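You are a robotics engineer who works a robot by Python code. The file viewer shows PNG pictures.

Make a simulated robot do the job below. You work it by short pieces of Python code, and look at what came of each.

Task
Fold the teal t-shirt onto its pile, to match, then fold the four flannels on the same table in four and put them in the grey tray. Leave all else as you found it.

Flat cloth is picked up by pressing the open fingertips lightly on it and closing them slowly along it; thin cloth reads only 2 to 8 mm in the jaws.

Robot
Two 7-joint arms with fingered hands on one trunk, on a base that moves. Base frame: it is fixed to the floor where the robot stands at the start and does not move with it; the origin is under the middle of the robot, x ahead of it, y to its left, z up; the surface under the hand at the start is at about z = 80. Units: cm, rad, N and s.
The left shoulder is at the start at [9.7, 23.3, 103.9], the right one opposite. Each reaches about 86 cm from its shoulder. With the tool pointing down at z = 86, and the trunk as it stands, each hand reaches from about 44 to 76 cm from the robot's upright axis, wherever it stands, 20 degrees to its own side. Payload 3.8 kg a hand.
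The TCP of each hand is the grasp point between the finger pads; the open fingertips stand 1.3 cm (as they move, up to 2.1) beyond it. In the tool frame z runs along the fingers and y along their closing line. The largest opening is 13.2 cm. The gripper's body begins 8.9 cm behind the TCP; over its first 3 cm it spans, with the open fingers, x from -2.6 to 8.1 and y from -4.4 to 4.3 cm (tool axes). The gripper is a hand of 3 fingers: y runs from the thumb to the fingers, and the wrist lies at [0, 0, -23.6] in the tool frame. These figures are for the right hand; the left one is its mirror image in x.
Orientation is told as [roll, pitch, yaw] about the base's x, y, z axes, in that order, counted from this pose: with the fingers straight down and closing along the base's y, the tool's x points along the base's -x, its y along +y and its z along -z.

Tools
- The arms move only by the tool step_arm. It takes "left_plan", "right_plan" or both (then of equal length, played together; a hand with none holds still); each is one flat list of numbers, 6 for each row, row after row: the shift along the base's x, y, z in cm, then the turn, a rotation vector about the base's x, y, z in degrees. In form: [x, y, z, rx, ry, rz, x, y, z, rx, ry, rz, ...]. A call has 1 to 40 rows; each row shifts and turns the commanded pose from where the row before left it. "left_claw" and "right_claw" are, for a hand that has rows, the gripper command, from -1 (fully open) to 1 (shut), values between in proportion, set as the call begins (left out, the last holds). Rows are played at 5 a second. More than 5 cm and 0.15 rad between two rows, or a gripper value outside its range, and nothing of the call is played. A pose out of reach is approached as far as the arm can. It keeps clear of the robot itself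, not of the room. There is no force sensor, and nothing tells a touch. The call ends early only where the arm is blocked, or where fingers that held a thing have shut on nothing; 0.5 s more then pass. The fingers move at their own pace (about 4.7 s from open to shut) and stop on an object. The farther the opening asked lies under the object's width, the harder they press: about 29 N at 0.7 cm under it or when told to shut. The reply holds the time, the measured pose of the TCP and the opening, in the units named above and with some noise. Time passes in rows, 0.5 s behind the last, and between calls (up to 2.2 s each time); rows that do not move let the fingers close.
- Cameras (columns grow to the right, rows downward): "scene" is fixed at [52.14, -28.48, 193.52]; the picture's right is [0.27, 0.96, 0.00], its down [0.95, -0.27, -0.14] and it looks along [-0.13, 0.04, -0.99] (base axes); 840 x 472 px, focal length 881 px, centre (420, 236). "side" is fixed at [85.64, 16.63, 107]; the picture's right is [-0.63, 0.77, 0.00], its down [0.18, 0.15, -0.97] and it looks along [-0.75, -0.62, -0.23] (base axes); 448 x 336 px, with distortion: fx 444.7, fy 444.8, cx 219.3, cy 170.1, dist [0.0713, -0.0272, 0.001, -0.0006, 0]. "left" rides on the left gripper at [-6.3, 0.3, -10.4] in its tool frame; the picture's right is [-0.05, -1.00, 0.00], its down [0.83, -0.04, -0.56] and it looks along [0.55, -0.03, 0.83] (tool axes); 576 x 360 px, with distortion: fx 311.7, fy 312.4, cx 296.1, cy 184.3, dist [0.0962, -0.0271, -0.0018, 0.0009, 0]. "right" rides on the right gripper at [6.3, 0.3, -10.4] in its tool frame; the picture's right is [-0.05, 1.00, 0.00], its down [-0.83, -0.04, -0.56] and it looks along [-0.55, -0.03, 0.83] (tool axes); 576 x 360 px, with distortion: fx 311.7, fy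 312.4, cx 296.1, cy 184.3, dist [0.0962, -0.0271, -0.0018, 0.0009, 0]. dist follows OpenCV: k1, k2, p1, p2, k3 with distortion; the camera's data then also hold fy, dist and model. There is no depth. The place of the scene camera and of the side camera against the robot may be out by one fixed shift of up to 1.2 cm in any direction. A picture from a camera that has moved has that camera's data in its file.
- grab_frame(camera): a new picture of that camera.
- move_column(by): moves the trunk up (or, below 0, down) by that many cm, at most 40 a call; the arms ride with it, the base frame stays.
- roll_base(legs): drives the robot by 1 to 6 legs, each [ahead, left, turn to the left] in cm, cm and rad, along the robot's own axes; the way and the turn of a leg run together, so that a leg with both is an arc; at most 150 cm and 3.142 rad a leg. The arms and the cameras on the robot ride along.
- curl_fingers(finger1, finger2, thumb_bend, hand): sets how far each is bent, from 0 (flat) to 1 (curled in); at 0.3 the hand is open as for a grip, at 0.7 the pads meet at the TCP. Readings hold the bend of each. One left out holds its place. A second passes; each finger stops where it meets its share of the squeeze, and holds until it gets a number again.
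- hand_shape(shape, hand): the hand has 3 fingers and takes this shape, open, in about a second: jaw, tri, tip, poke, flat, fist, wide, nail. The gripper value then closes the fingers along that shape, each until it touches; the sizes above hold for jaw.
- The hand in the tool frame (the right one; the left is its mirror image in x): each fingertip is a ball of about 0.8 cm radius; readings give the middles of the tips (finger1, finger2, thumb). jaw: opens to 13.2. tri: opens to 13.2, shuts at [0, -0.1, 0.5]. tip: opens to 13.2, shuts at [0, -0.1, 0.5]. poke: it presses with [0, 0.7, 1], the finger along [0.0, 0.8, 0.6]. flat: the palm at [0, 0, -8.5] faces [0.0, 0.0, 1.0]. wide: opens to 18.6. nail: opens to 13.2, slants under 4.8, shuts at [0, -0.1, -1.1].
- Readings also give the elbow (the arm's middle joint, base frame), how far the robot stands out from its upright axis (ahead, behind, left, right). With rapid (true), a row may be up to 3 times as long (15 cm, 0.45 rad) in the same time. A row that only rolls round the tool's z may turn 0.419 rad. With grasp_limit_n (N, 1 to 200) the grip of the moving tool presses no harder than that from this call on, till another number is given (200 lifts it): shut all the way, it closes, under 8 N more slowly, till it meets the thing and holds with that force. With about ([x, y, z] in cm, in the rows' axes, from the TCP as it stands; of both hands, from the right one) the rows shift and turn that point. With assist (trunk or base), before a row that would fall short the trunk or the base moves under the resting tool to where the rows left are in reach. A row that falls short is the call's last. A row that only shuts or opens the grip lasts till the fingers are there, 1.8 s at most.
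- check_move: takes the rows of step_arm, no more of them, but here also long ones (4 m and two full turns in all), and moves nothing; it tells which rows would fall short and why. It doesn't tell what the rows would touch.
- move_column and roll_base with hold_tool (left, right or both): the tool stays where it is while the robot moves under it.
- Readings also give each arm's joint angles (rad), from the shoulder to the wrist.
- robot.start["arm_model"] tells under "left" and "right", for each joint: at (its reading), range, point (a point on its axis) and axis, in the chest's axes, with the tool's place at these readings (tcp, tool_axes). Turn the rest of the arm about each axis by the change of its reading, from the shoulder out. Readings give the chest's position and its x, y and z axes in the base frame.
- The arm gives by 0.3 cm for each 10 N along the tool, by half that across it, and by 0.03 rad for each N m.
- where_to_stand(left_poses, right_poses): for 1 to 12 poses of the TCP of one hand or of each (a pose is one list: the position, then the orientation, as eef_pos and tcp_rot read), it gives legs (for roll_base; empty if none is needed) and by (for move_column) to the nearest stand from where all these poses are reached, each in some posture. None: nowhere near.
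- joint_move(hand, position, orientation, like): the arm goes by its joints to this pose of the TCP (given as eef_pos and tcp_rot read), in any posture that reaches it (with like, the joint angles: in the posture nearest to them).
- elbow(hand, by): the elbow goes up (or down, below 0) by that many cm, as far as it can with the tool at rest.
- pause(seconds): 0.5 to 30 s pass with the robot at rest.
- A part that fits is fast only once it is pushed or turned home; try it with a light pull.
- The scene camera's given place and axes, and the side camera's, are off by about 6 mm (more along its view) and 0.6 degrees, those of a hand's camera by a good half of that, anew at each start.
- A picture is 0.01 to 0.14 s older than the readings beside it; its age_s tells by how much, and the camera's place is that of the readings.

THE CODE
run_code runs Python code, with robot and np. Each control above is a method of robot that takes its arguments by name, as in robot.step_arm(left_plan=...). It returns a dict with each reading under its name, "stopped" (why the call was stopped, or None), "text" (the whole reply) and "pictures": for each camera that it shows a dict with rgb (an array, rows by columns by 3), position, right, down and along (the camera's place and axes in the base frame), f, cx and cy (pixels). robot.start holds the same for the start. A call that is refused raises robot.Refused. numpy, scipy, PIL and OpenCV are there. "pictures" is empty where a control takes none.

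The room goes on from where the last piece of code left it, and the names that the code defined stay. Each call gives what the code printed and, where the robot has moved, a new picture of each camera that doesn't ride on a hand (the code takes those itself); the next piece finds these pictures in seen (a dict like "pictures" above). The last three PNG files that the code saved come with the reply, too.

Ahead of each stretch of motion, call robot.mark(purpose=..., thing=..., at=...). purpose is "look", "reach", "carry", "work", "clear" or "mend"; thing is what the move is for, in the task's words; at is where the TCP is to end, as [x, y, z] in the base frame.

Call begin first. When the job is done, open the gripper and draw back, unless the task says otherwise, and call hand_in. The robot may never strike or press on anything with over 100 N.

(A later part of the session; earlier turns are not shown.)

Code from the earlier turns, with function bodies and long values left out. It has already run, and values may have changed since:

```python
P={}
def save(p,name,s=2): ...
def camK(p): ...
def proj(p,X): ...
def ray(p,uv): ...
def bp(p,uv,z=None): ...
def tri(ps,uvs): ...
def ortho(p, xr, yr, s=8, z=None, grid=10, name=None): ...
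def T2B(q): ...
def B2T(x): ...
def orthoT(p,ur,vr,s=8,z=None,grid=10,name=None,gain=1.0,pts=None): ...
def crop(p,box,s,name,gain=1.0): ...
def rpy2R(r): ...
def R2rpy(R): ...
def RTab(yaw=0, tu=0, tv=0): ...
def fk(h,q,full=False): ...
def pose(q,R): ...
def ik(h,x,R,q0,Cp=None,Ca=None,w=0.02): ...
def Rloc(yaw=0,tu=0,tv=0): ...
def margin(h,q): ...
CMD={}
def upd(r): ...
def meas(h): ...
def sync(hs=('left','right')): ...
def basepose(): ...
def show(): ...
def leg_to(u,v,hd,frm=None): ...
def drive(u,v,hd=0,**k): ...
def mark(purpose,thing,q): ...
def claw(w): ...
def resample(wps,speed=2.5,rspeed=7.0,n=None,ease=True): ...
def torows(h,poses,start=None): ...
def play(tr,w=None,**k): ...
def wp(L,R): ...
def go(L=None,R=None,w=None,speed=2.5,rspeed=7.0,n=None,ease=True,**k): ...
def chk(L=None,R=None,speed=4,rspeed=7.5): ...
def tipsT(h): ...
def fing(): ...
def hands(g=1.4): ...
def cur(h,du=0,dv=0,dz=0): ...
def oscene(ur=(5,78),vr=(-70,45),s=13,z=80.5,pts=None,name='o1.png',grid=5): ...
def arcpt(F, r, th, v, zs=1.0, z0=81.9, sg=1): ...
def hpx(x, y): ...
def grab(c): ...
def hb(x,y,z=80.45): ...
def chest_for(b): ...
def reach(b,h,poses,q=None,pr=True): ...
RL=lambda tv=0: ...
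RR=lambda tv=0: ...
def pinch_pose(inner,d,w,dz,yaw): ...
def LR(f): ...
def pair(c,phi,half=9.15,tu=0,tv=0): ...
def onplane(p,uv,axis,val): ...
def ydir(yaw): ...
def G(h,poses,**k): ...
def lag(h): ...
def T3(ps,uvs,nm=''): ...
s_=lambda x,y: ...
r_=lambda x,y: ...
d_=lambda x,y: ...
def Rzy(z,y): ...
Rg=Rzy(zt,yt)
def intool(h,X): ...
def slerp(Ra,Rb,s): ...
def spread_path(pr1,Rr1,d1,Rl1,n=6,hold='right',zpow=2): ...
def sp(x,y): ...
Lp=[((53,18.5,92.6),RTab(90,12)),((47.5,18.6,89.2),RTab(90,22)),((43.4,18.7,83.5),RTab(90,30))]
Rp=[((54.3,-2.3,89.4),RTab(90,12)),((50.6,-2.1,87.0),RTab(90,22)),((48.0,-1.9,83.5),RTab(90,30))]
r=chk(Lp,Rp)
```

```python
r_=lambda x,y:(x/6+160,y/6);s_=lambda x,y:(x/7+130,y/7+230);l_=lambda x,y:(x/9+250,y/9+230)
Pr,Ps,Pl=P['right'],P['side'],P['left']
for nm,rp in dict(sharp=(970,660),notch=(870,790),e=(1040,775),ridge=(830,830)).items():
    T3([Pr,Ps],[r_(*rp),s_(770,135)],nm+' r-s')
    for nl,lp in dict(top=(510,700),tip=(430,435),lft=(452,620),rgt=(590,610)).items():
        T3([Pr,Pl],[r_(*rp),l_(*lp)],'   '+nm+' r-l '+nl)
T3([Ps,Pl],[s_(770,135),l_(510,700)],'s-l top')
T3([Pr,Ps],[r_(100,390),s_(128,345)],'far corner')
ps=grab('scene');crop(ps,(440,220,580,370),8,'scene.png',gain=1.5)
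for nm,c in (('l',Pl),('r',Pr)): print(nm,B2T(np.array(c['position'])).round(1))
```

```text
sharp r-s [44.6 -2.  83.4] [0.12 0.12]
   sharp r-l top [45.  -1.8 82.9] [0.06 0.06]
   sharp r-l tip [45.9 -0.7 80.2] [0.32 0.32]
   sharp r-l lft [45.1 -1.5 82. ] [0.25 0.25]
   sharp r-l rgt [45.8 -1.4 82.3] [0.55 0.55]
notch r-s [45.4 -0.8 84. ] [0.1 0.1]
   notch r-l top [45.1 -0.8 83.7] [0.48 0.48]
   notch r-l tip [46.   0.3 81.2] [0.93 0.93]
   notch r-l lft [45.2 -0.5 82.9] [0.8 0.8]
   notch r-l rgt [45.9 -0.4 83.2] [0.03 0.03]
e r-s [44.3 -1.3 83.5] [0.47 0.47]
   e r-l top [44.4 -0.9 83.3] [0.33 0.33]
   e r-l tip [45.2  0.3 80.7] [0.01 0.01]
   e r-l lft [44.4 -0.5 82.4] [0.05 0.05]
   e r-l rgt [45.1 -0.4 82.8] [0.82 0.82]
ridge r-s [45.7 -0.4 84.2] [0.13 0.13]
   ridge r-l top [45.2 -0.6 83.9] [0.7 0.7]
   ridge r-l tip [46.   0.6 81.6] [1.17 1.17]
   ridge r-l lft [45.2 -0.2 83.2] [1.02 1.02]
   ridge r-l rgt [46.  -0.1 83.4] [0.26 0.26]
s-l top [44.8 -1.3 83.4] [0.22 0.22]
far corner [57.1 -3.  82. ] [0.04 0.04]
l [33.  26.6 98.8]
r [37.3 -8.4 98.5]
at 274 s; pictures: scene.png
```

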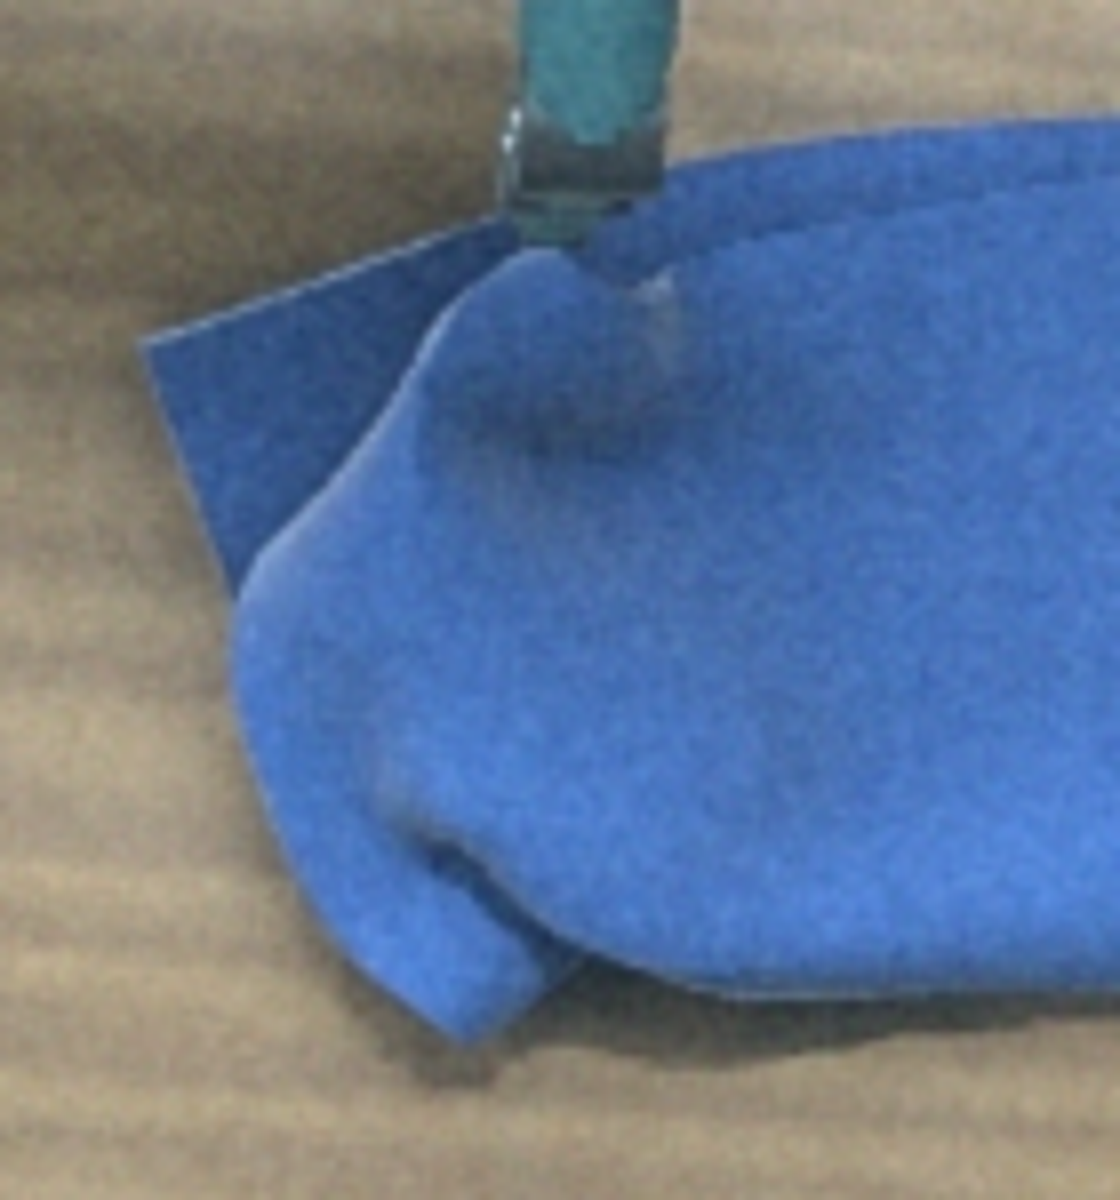

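```python
def Rlean(az,tilt,thumb_low=True):
    a=np.radians(az);t=np.radians(tilt);d=np.array([np.cos(a),np.sin(a),0]);k=np.array([0,0,1.])
    z=d*np.sin(t)-k*np.cos(t);y=d*np.cos(t)+k*np.sin(t)
    return Rzy(z,y if thumb_low else -y)
def tcp_for(tip,R,w,which='thumb'):
    s=-1 if which=='thumb' else 1
    return np.array(tip,float)-B2T(R@np.array([0,s*(w+1.6)/2,0.45]))
print(np.allclose(Rlean(0,30,False),RTab(90,30),atol=1e-6))
Rh=Rlean(-15,42)
dh=np.array([np.cos(np.radians(-15)),np.sin(np.radians(-15)),0])
mouth=np.array([45.4,-0.8,82.2])
pre=tcp_for(mouth-3.0*dh+[0,0,1.0],Rh,3.2);print(pre)
Rp=[(cur('right',0,0,1),RTab(170,32)),(pre,Rh)]
Lp=[(cur('left',1.5,4,3),RTab(90,22)),((42,28,96),RTab(90,15))]
r=chk(Lp,Rp)
```

```text
True
[43.93414845 -0.40722626 85.14032863]
every row is in reach
left fingertips at the last pose, as now bent (base frame): [[47.0, 14.9, 94.9], [46.3, 12.6, 94.8], [51.1, 12.3, 96.2]]
right fingertips at the last pose, as now bent (base frame): [[43.8, -14.8, 86.4], [42.4, -16.8, 86.4], [40.0, -13.7, 83.2]]
at 274 s; pictures: scene, side
```

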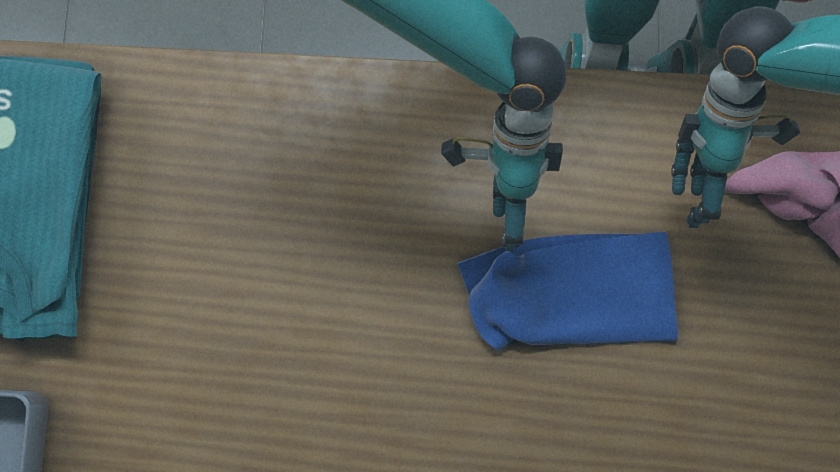

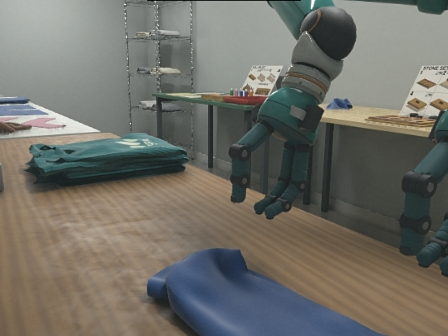

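```python
mark('mend','blue flannel',pre)
go(Lp,Rp,rspeed=8.0)
show();print(tipsT('right'))
crop(grab('right'),(150,0,450,260),4.5,'r.png',gain=1.4)
crop(grab('side'),(130,200,330,336),6,'side.png',gain=2.0)
crop(grab('scene'),(440,200,580,370),6,'scene.png',gain=1.5)
```

```text
left [41.98 27.94 95.99] cmd [42. 28. 96.] z [ 0.26 -0.   -0.97] y [-0.97  0.   -0.26] w 3.15 q [ 2.13  0.67 -1.79  1.96 -1.57  1.09  1.71]
right [43.83 -0.59 85.16] cmd [43.93 -0.41 85.14] z [ 0.65 -0.17 -0.74] y [ 0.72 -0.19  0.67] w 3.24 q [ 1.7   1.21 -2.14  2.35 -2.8   1.25 -0.89]
base [ 0.5 27.2  0.4] t 279.5 chest [8.24, 25.99, 117.3]
[[ 4.61416155e+01 -4.06900169e-03  8.64888738e+01]
 [ 4.55843077e+01 -2.37038789e+00  8.64192832e+01]
 [ 4.23112609e+01 -1.65820134e-01  8.32347195e+01]]
at 279 s; pictures: scene, side, r.png, side.png, scene.png
```

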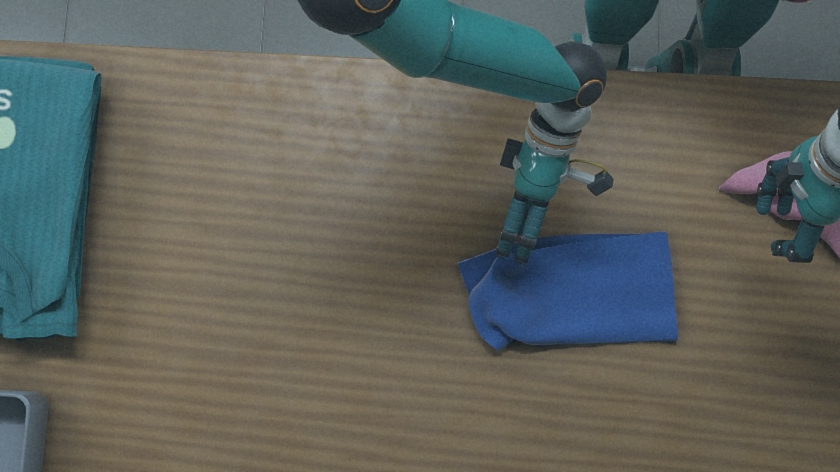

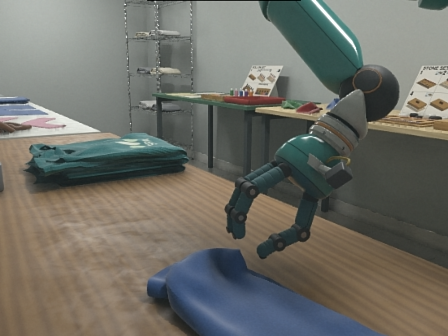

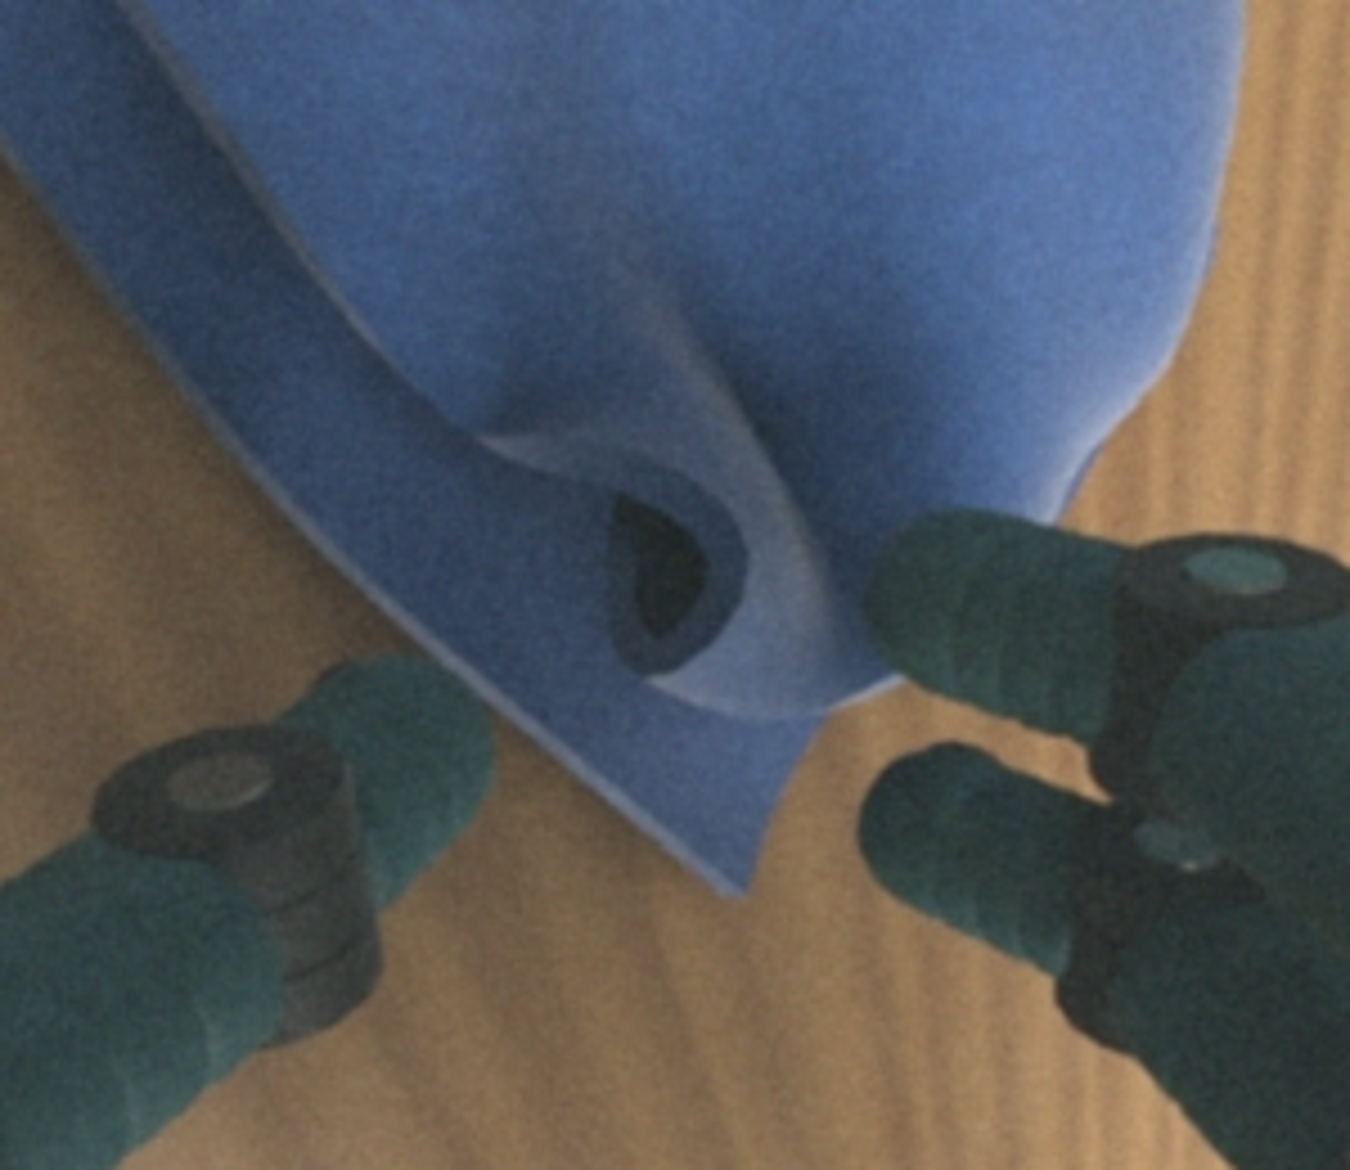

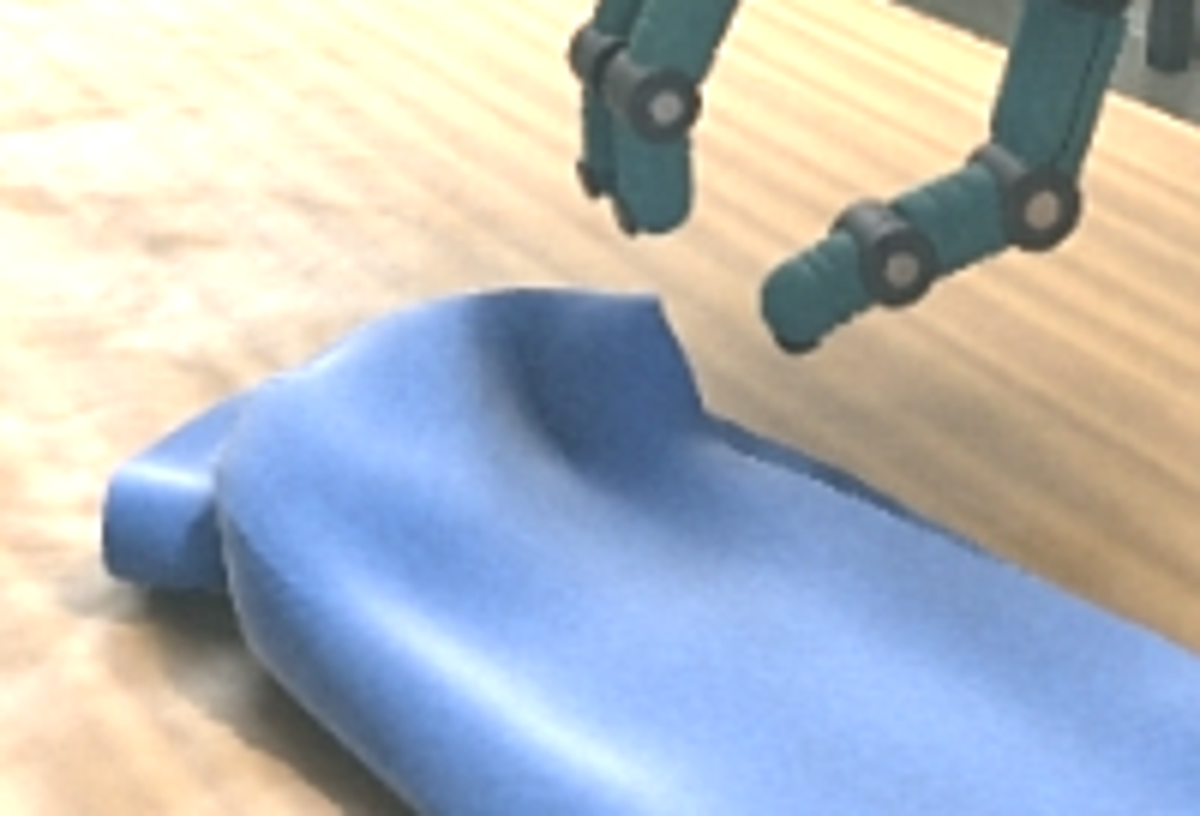

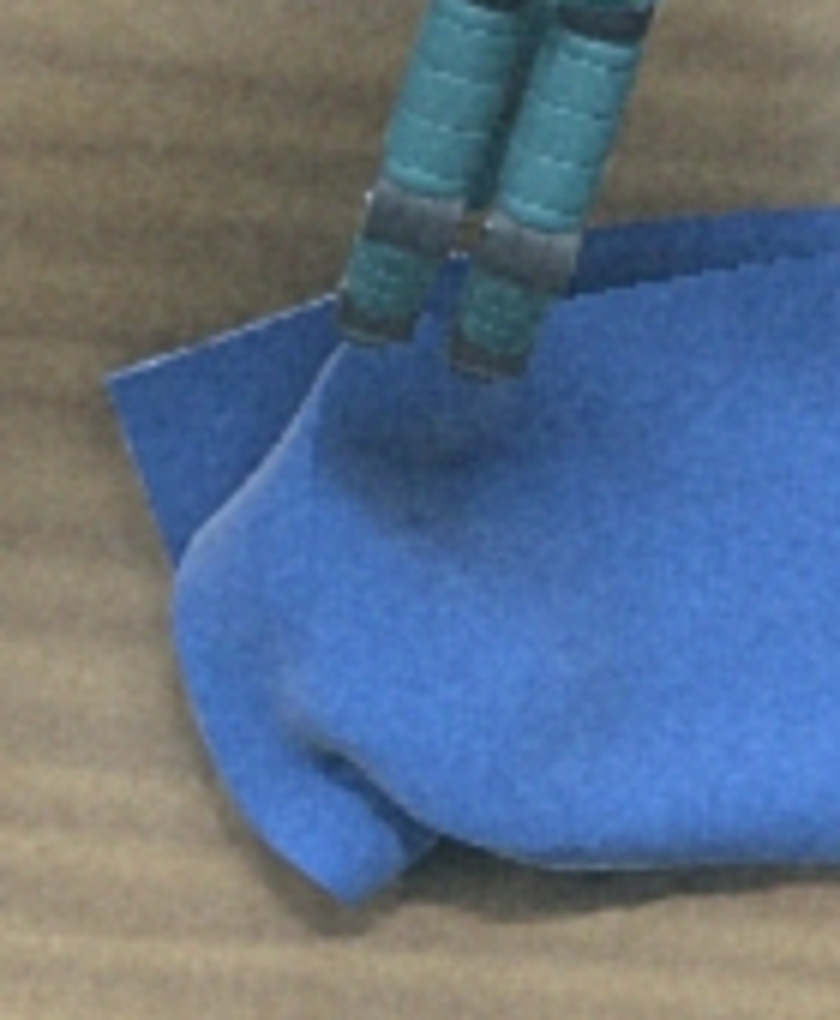

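```python
r2=lambda x,y:(x/4.5+150,y/4.5);s2=lambda x,y:(x/6+130,y/6+200)
Pr2=P['right'];Ps2=P['side']
a=T3([Pr2,Ps2],[r2(650,678),s2(655,297)],'top s')
T3([Pr2,Pr],[r2(650,678),r_(970,660)],'top rr')
T3([Pr2,Pr],[r2(745,555),r_(860,800)],'notch rr')
T3([Pr2,Pr],[r2(480,437),r_(1040,775)],'foot rr')
T3([Pr2,Ps2],[r2(480,437),s2(705,412)],'foot s')
for z in (81.5,82,82.5,83): print(z,onplane(Pr2,r2(665,570),2,z))
print(B2T(np.array(Pr2['position'])))
tt=tipsT('right')[2];print(onplane(Ps2,s2(805,300),1,tt[1]),tt)
```

```text
top s [45.1 -1.1 83.6] [0.11 0.11]
top rr [45.3 -1.7 82.8] [0.23 0.23]
notch rr [46.1 -0.4 83.7] [0.29 0.29]
foot rr [45.5  0.5 80.5] [0.26 0.26]
foot s [45.2  1.  81.9] [0.15 0.15]
81.5 [47.  -1.7 81.5]
82 [46.6 -1.3 82. ]
82.5 [46.3 -0.9 82.5]
83 [45.9 -0.6 83. ]
[38.95420274  7.24398985 93.1       ]
[41.8 -0.2 83.3] [42.31126091 -0.16582013 83.23471952]
at 279 s; pictures: none, as the robot has not moved
```

```python
off=CMD['right'][0]-meas('right')[0];print(off.round(2))
p1=tcp_for((44.4,-0.3,82.6),Rh,3.2)+off;p2=tcp_for((46.9,-1.1,82.3),Rh,3.2)+off
mark('mend','blue flannel',p2)
go(R=[p1,p2],speed=1.0)
print(tipsT('right').round(1))
crop(grab('right'),(150,0,450,260),4.5,'r.png',gain=1.4)
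crop(grab('side'),(130,200,330,336),6,'side.png',gain=2.0)
```

```text
[ 0.1   0.18 -0.02]
[[50.6 -0.9 85.5]
 [50.1 -3.3 85.5]
 [46.8 -1.  82.3]]
at 281 s; pictures: scene, side, r.png, side.png
```

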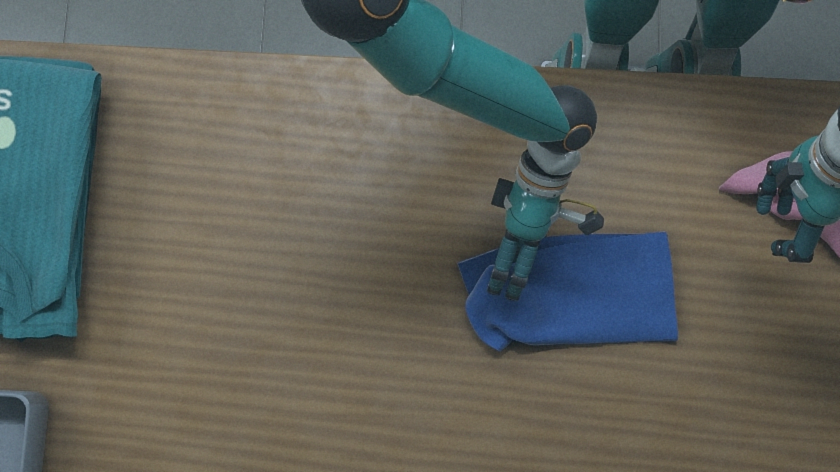

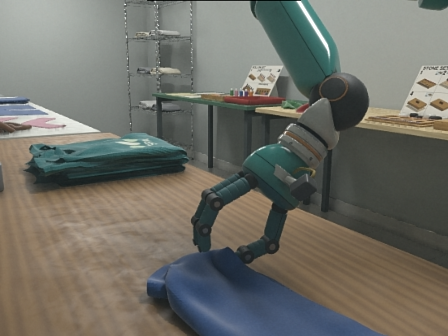

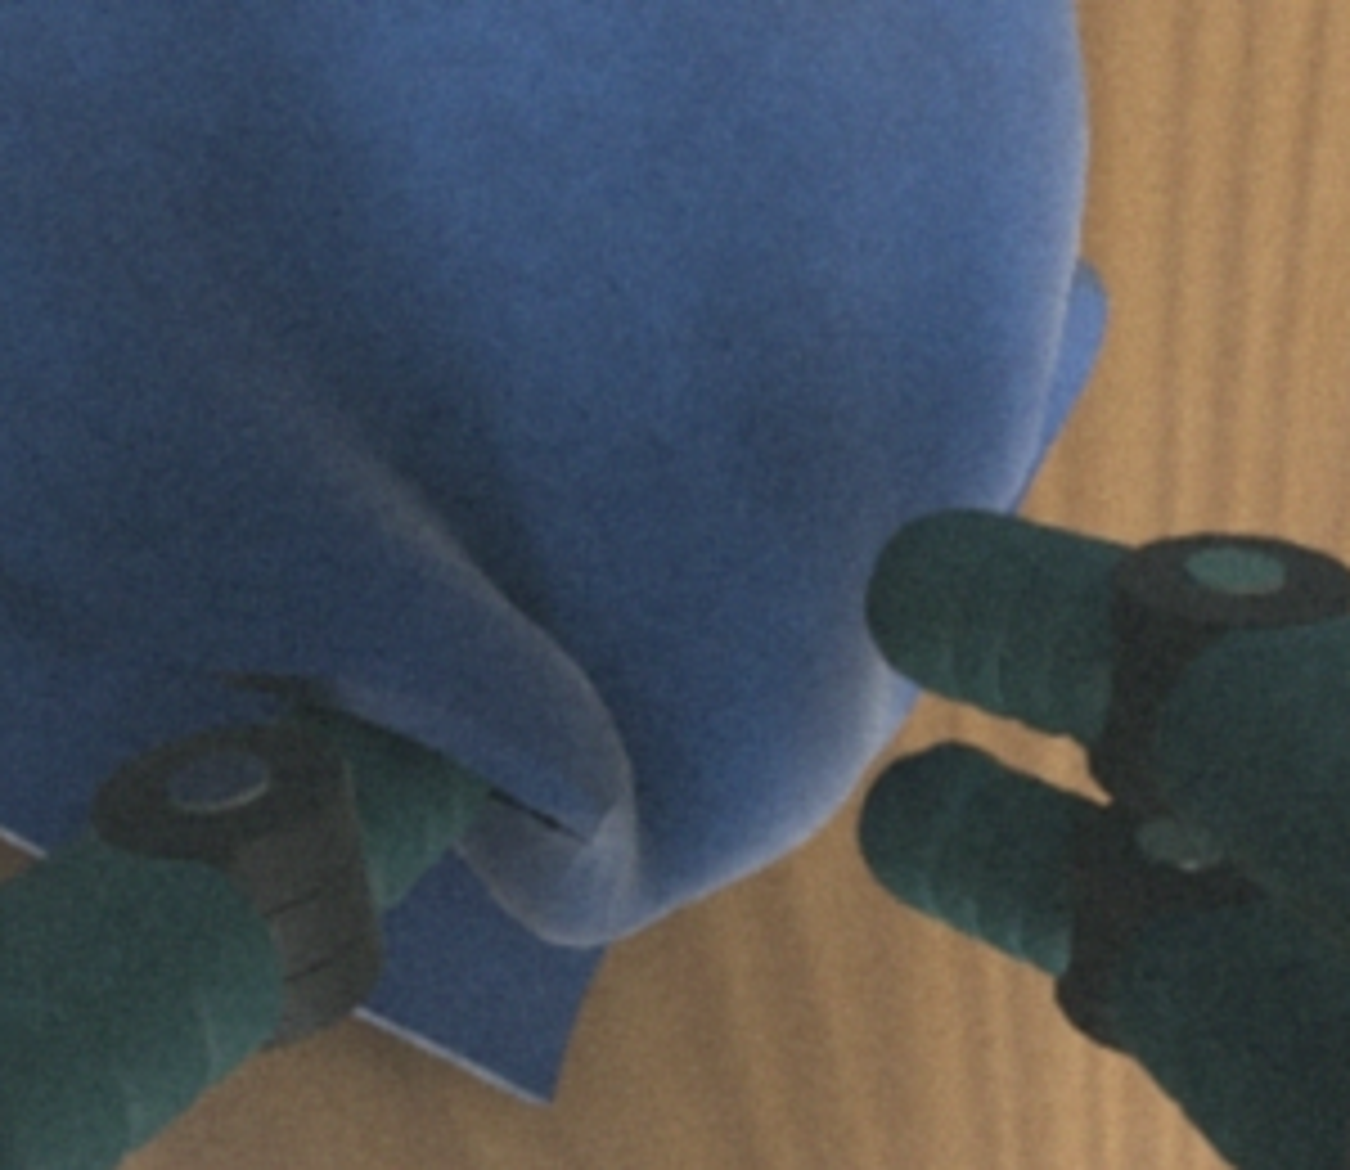

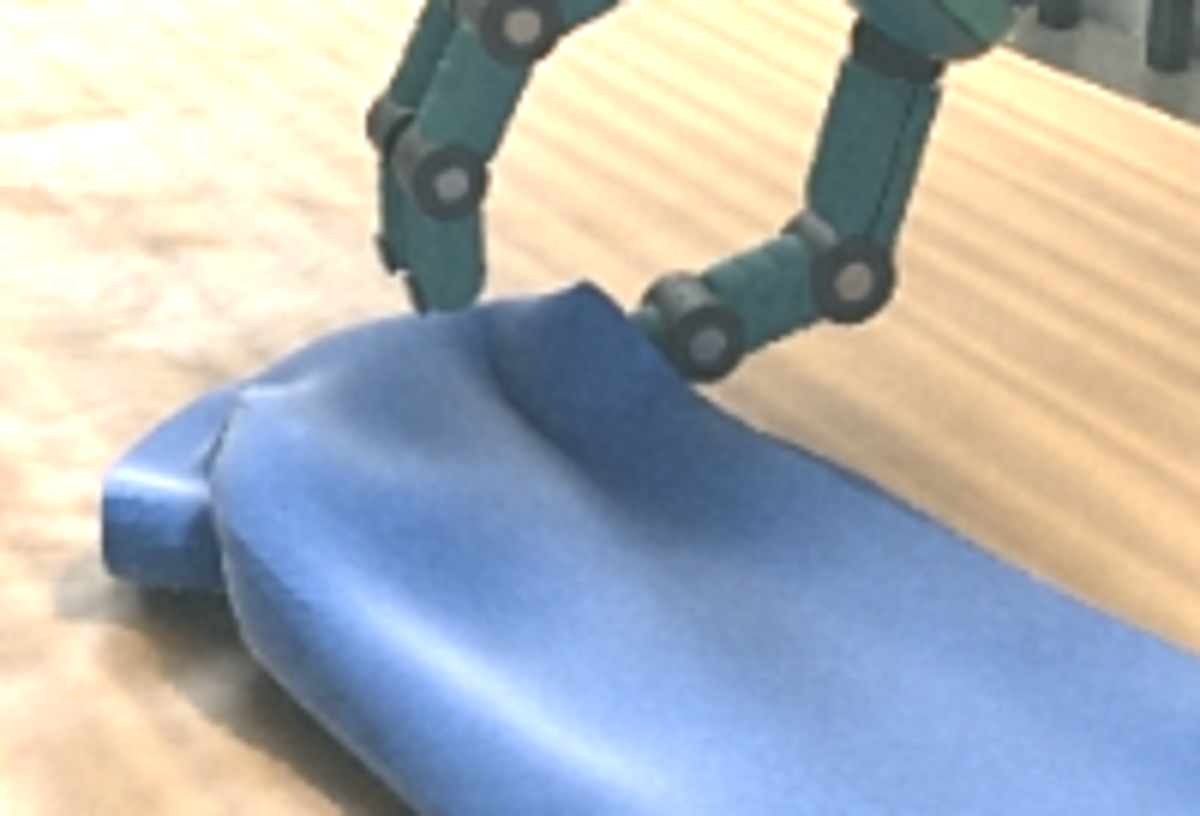

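```python
p3=tcp_for((47.3,-0.9,82.5),Rh,0)+off
mark('mend','blue flannel',p3+[1.5,0,7.5])
go(R=[p3],w=0,n=6,ease=False)
go(R=[p3+[0.6,0,3.5],p3+[2.0,0,7.5]],speed=1.8)
show()
crop(grab('right'),(100,0,500,360),3,'r.png',gain=1.4)
crop(grab('side'),(110,170,340,336),6,'side.png',gain=2.0)
crop(grab('scene'),(420,200,700,380),5,'scene.png',gain=1.5)
```

```text
left [41.98 27.96 95.95] cmd [42. 28. 96.] z [ 0.26 -0.   -0.97] y [-0.97  0.   -0.26] w 3.15 q [ 2.13  0.67 -1.79  1.97 -1.57  1.09  1.72]
right [49.57 -0.97 90.84] cmd [49.69 -0.8  90.85] z [ 0.64 -0.17 -0.75] y [ 0.72 -0.19  0.67] w 0.0 q [ 1.87  1.27 -2.1   2.25 -2.55  1.1  -1.09]
base [ 0.5 27.2  0.4] t 284.9 chest [8.31, 25.97, 117.26]
at 285 s; pictures: scene, side, r.png, side.png, scene.png
```

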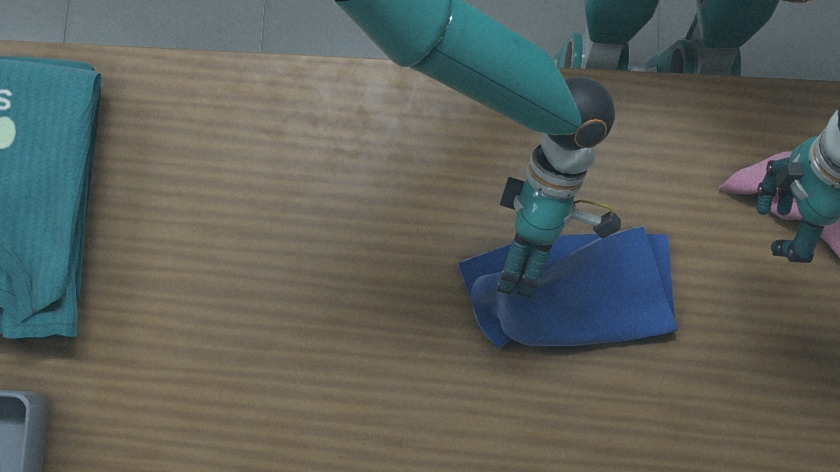

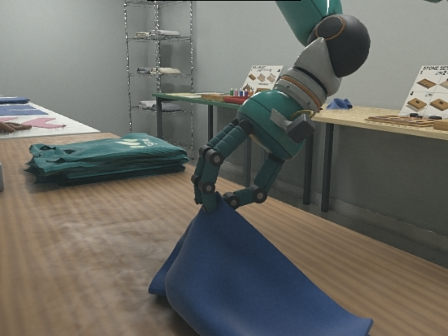

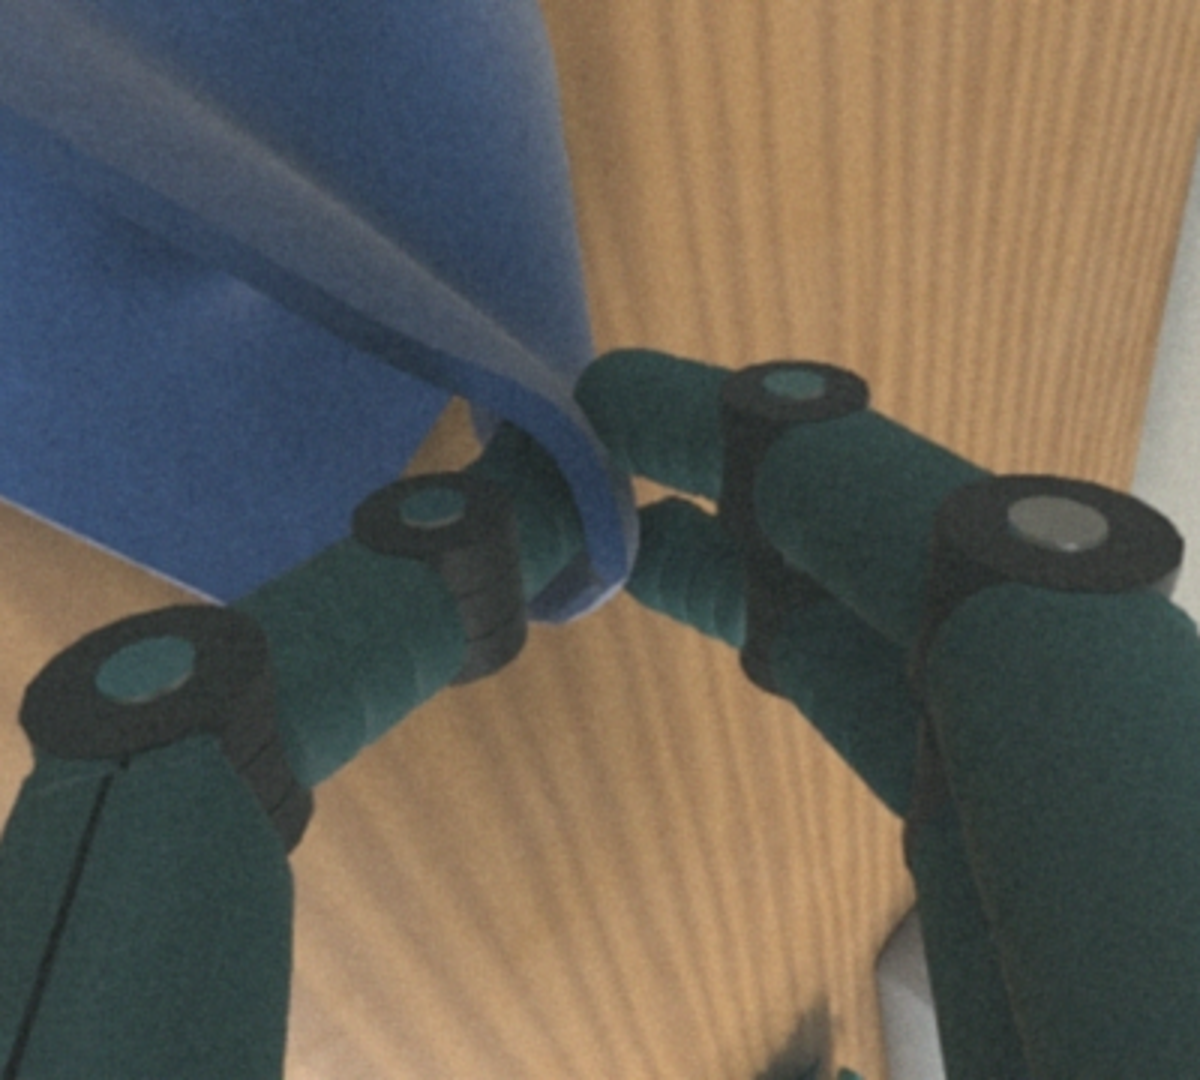

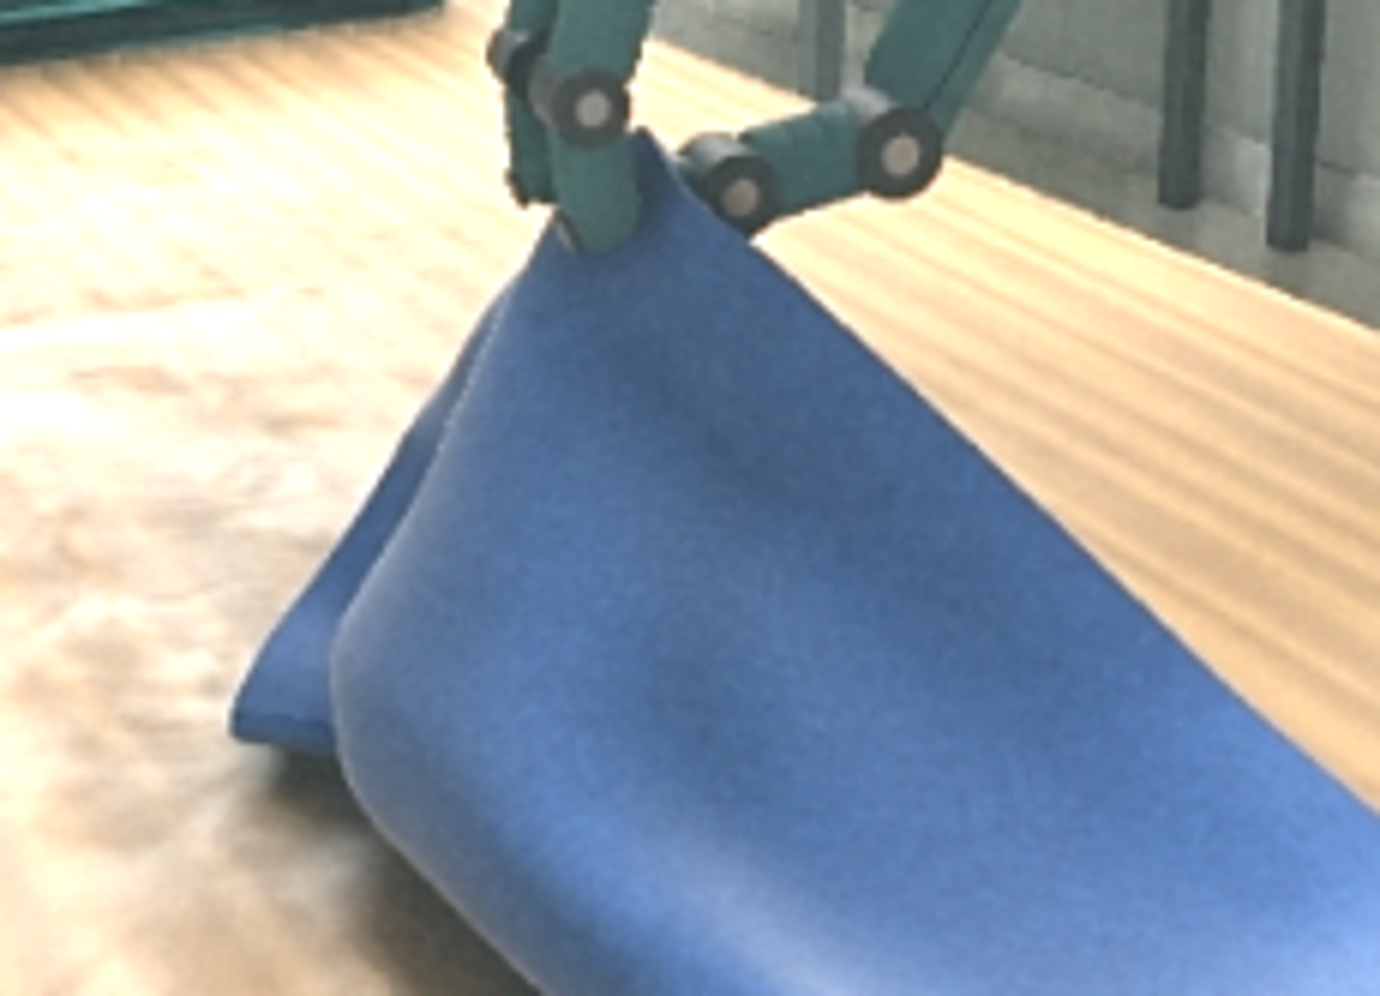

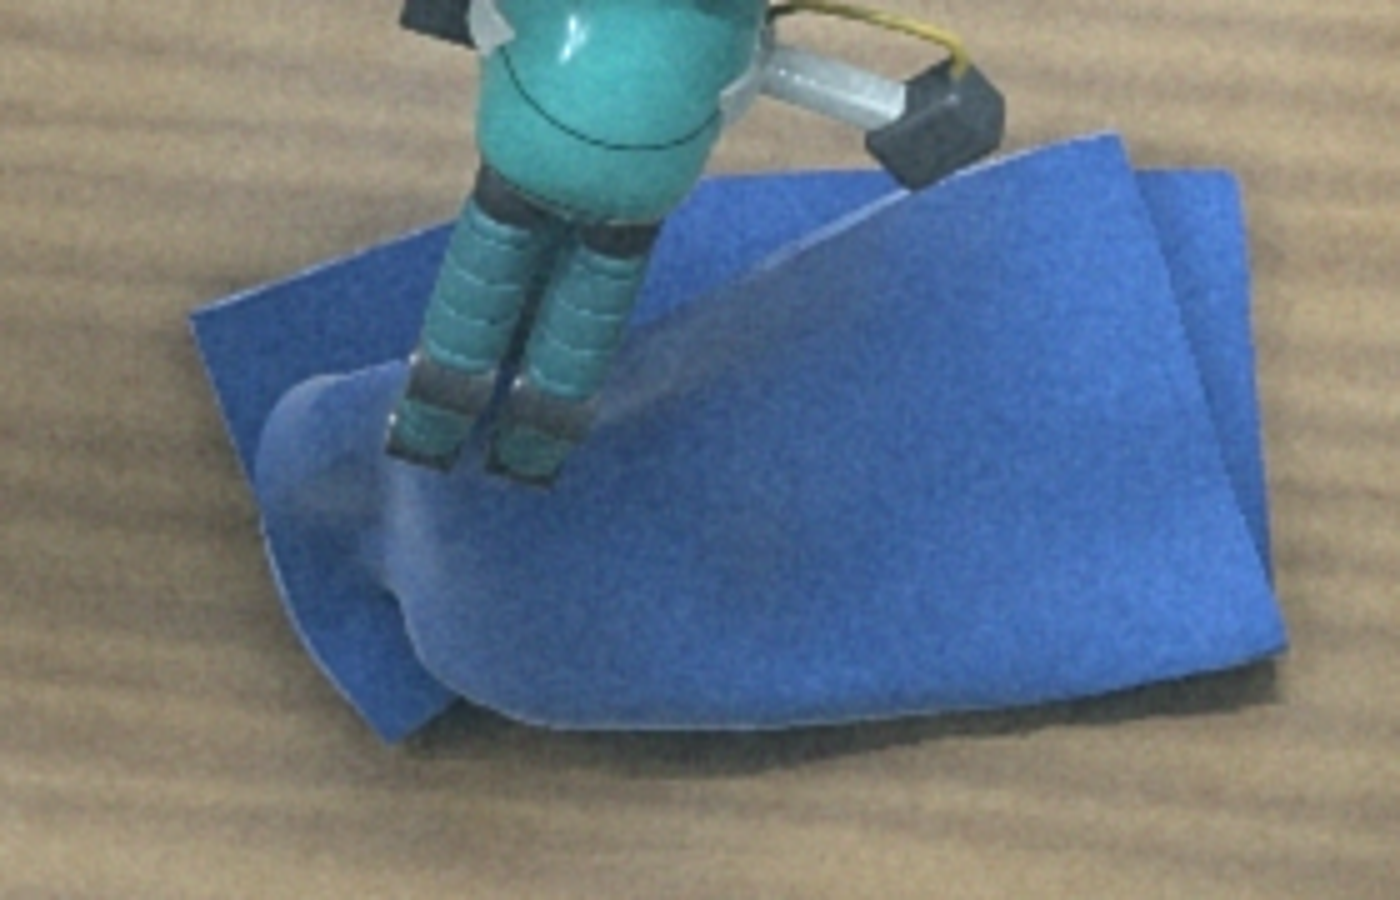

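```python
save(grab('left')['rgb'],'lfull.png')
crop(P['left'],(200,240,420,360),6,'l.png',gain=1.6)
crop(grab('right'),(0,0,576,360),2.5,'r.png',gain=1.6)
```

```text
at 285 s; pictures: lfull.png, l.png, r.png
```

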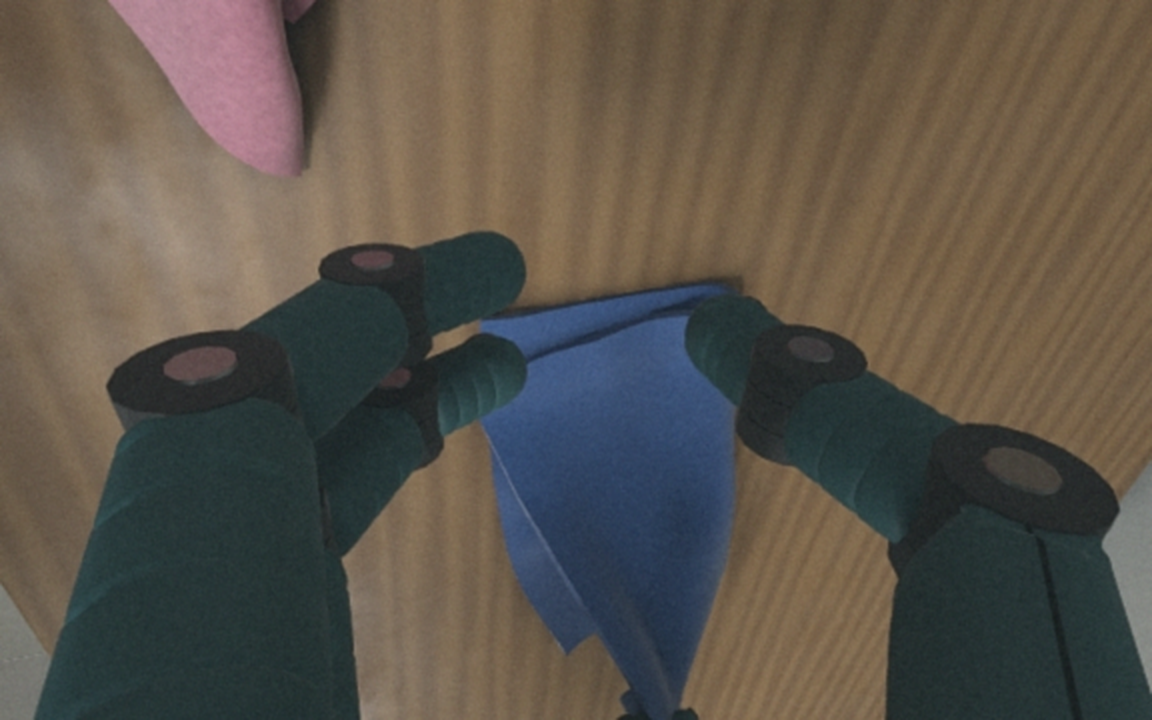

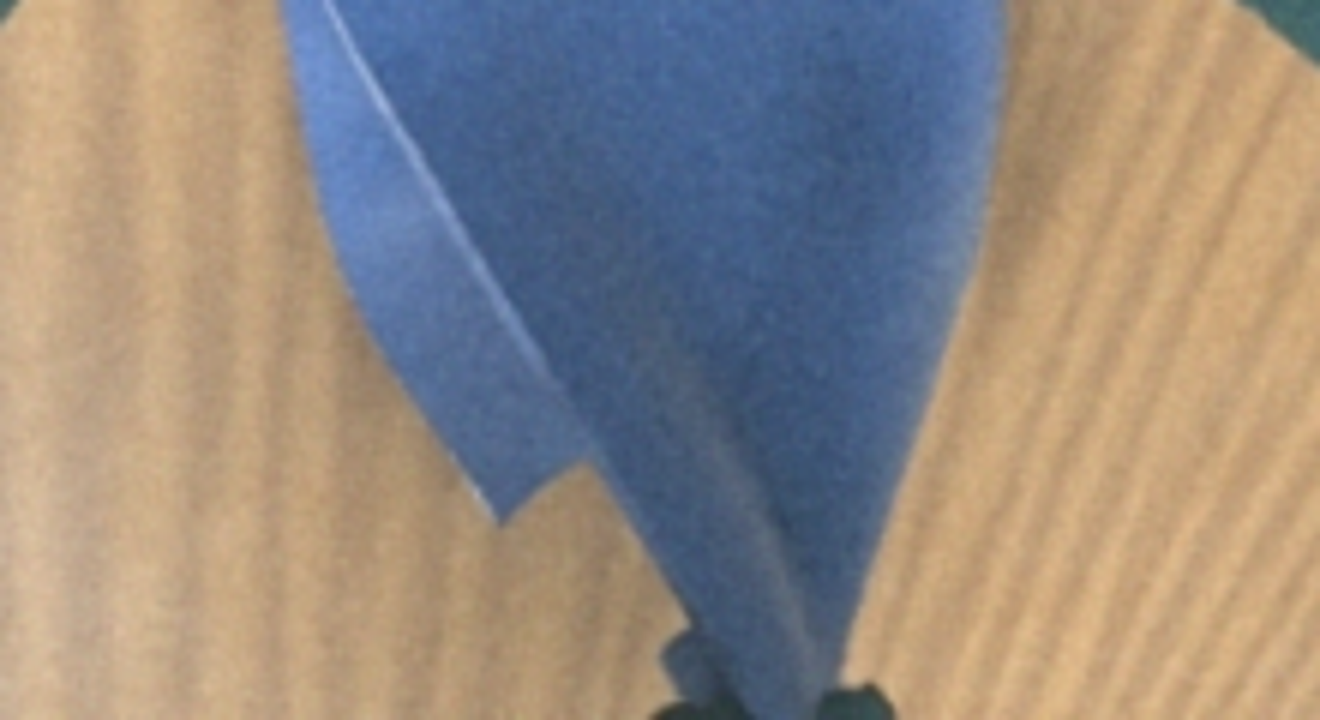

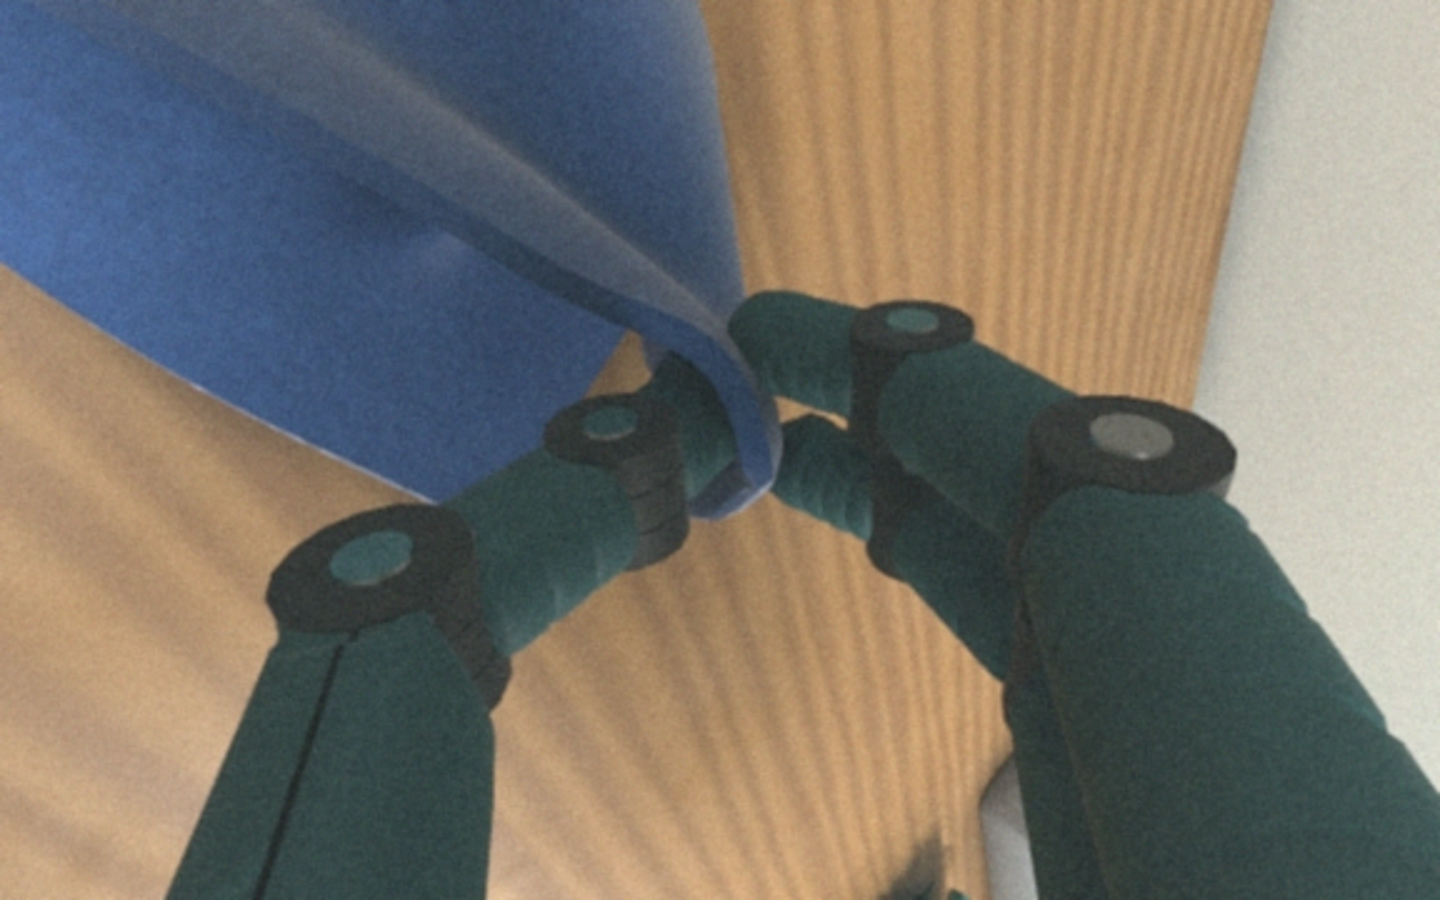

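```python
Rp=[((50,1.5,104),Rlean(-12,22)),((48.5,7,122.5),RTab(262))]
Lp=[((43,27,102),slerp(CMD['left'][1],Rg,0.5)),((45,23.5,105.2),Rg)]
r=chk(Lp,Rp)
if r['text'].startswith('every row'):
    mark('mend','blue flannel',Rp[-1][0])
    go(Lp,Rp,w={'left':3.6},speed=3.0)
    show();hands()
    p=grab('side'); crop(p,(100,0,448,336),3,'side.png',gain=1.5)
```

```text
every row is in reach
left fingertips at the last pose, as now bent (base frame): [[47.8, 7.4, 103.9], [47.9, 6.6, 106.2], [52.7, 7.7, 105.1]]
right fingertips at the last pose, as now bent (base frame): [[49.0, -8.2, 121.9], [48.3, -10.5, 121.8], [47.3, -8.7, 121.9]]
left [ 44.99  23.6  105.21] cmd [ 45.   23.5 105.2] z [ 0.41 -0.86 -0.29] y [-0.9  -0.43 -0.  ] w 3.51 q [ 1.28  1.08 -1.16  2.22 -2.56  0.36  2.42]
right [ 48.38   6.85 122.5 ] cmd [ 48.5   7.  122.5] z [ 0.  0. -1.] y [ 0.99 -0.14  0.  ] w 0.0 q [ 2.43  1.09 -1.83  1.36 -0.91  1.71 -2.3 ]
base [ 0.5 27.2  0.4] t 288.7 chest [8.29, 25.97, 117.3]
at 290 s; pictures: scene, side, hands.png, side.png
```

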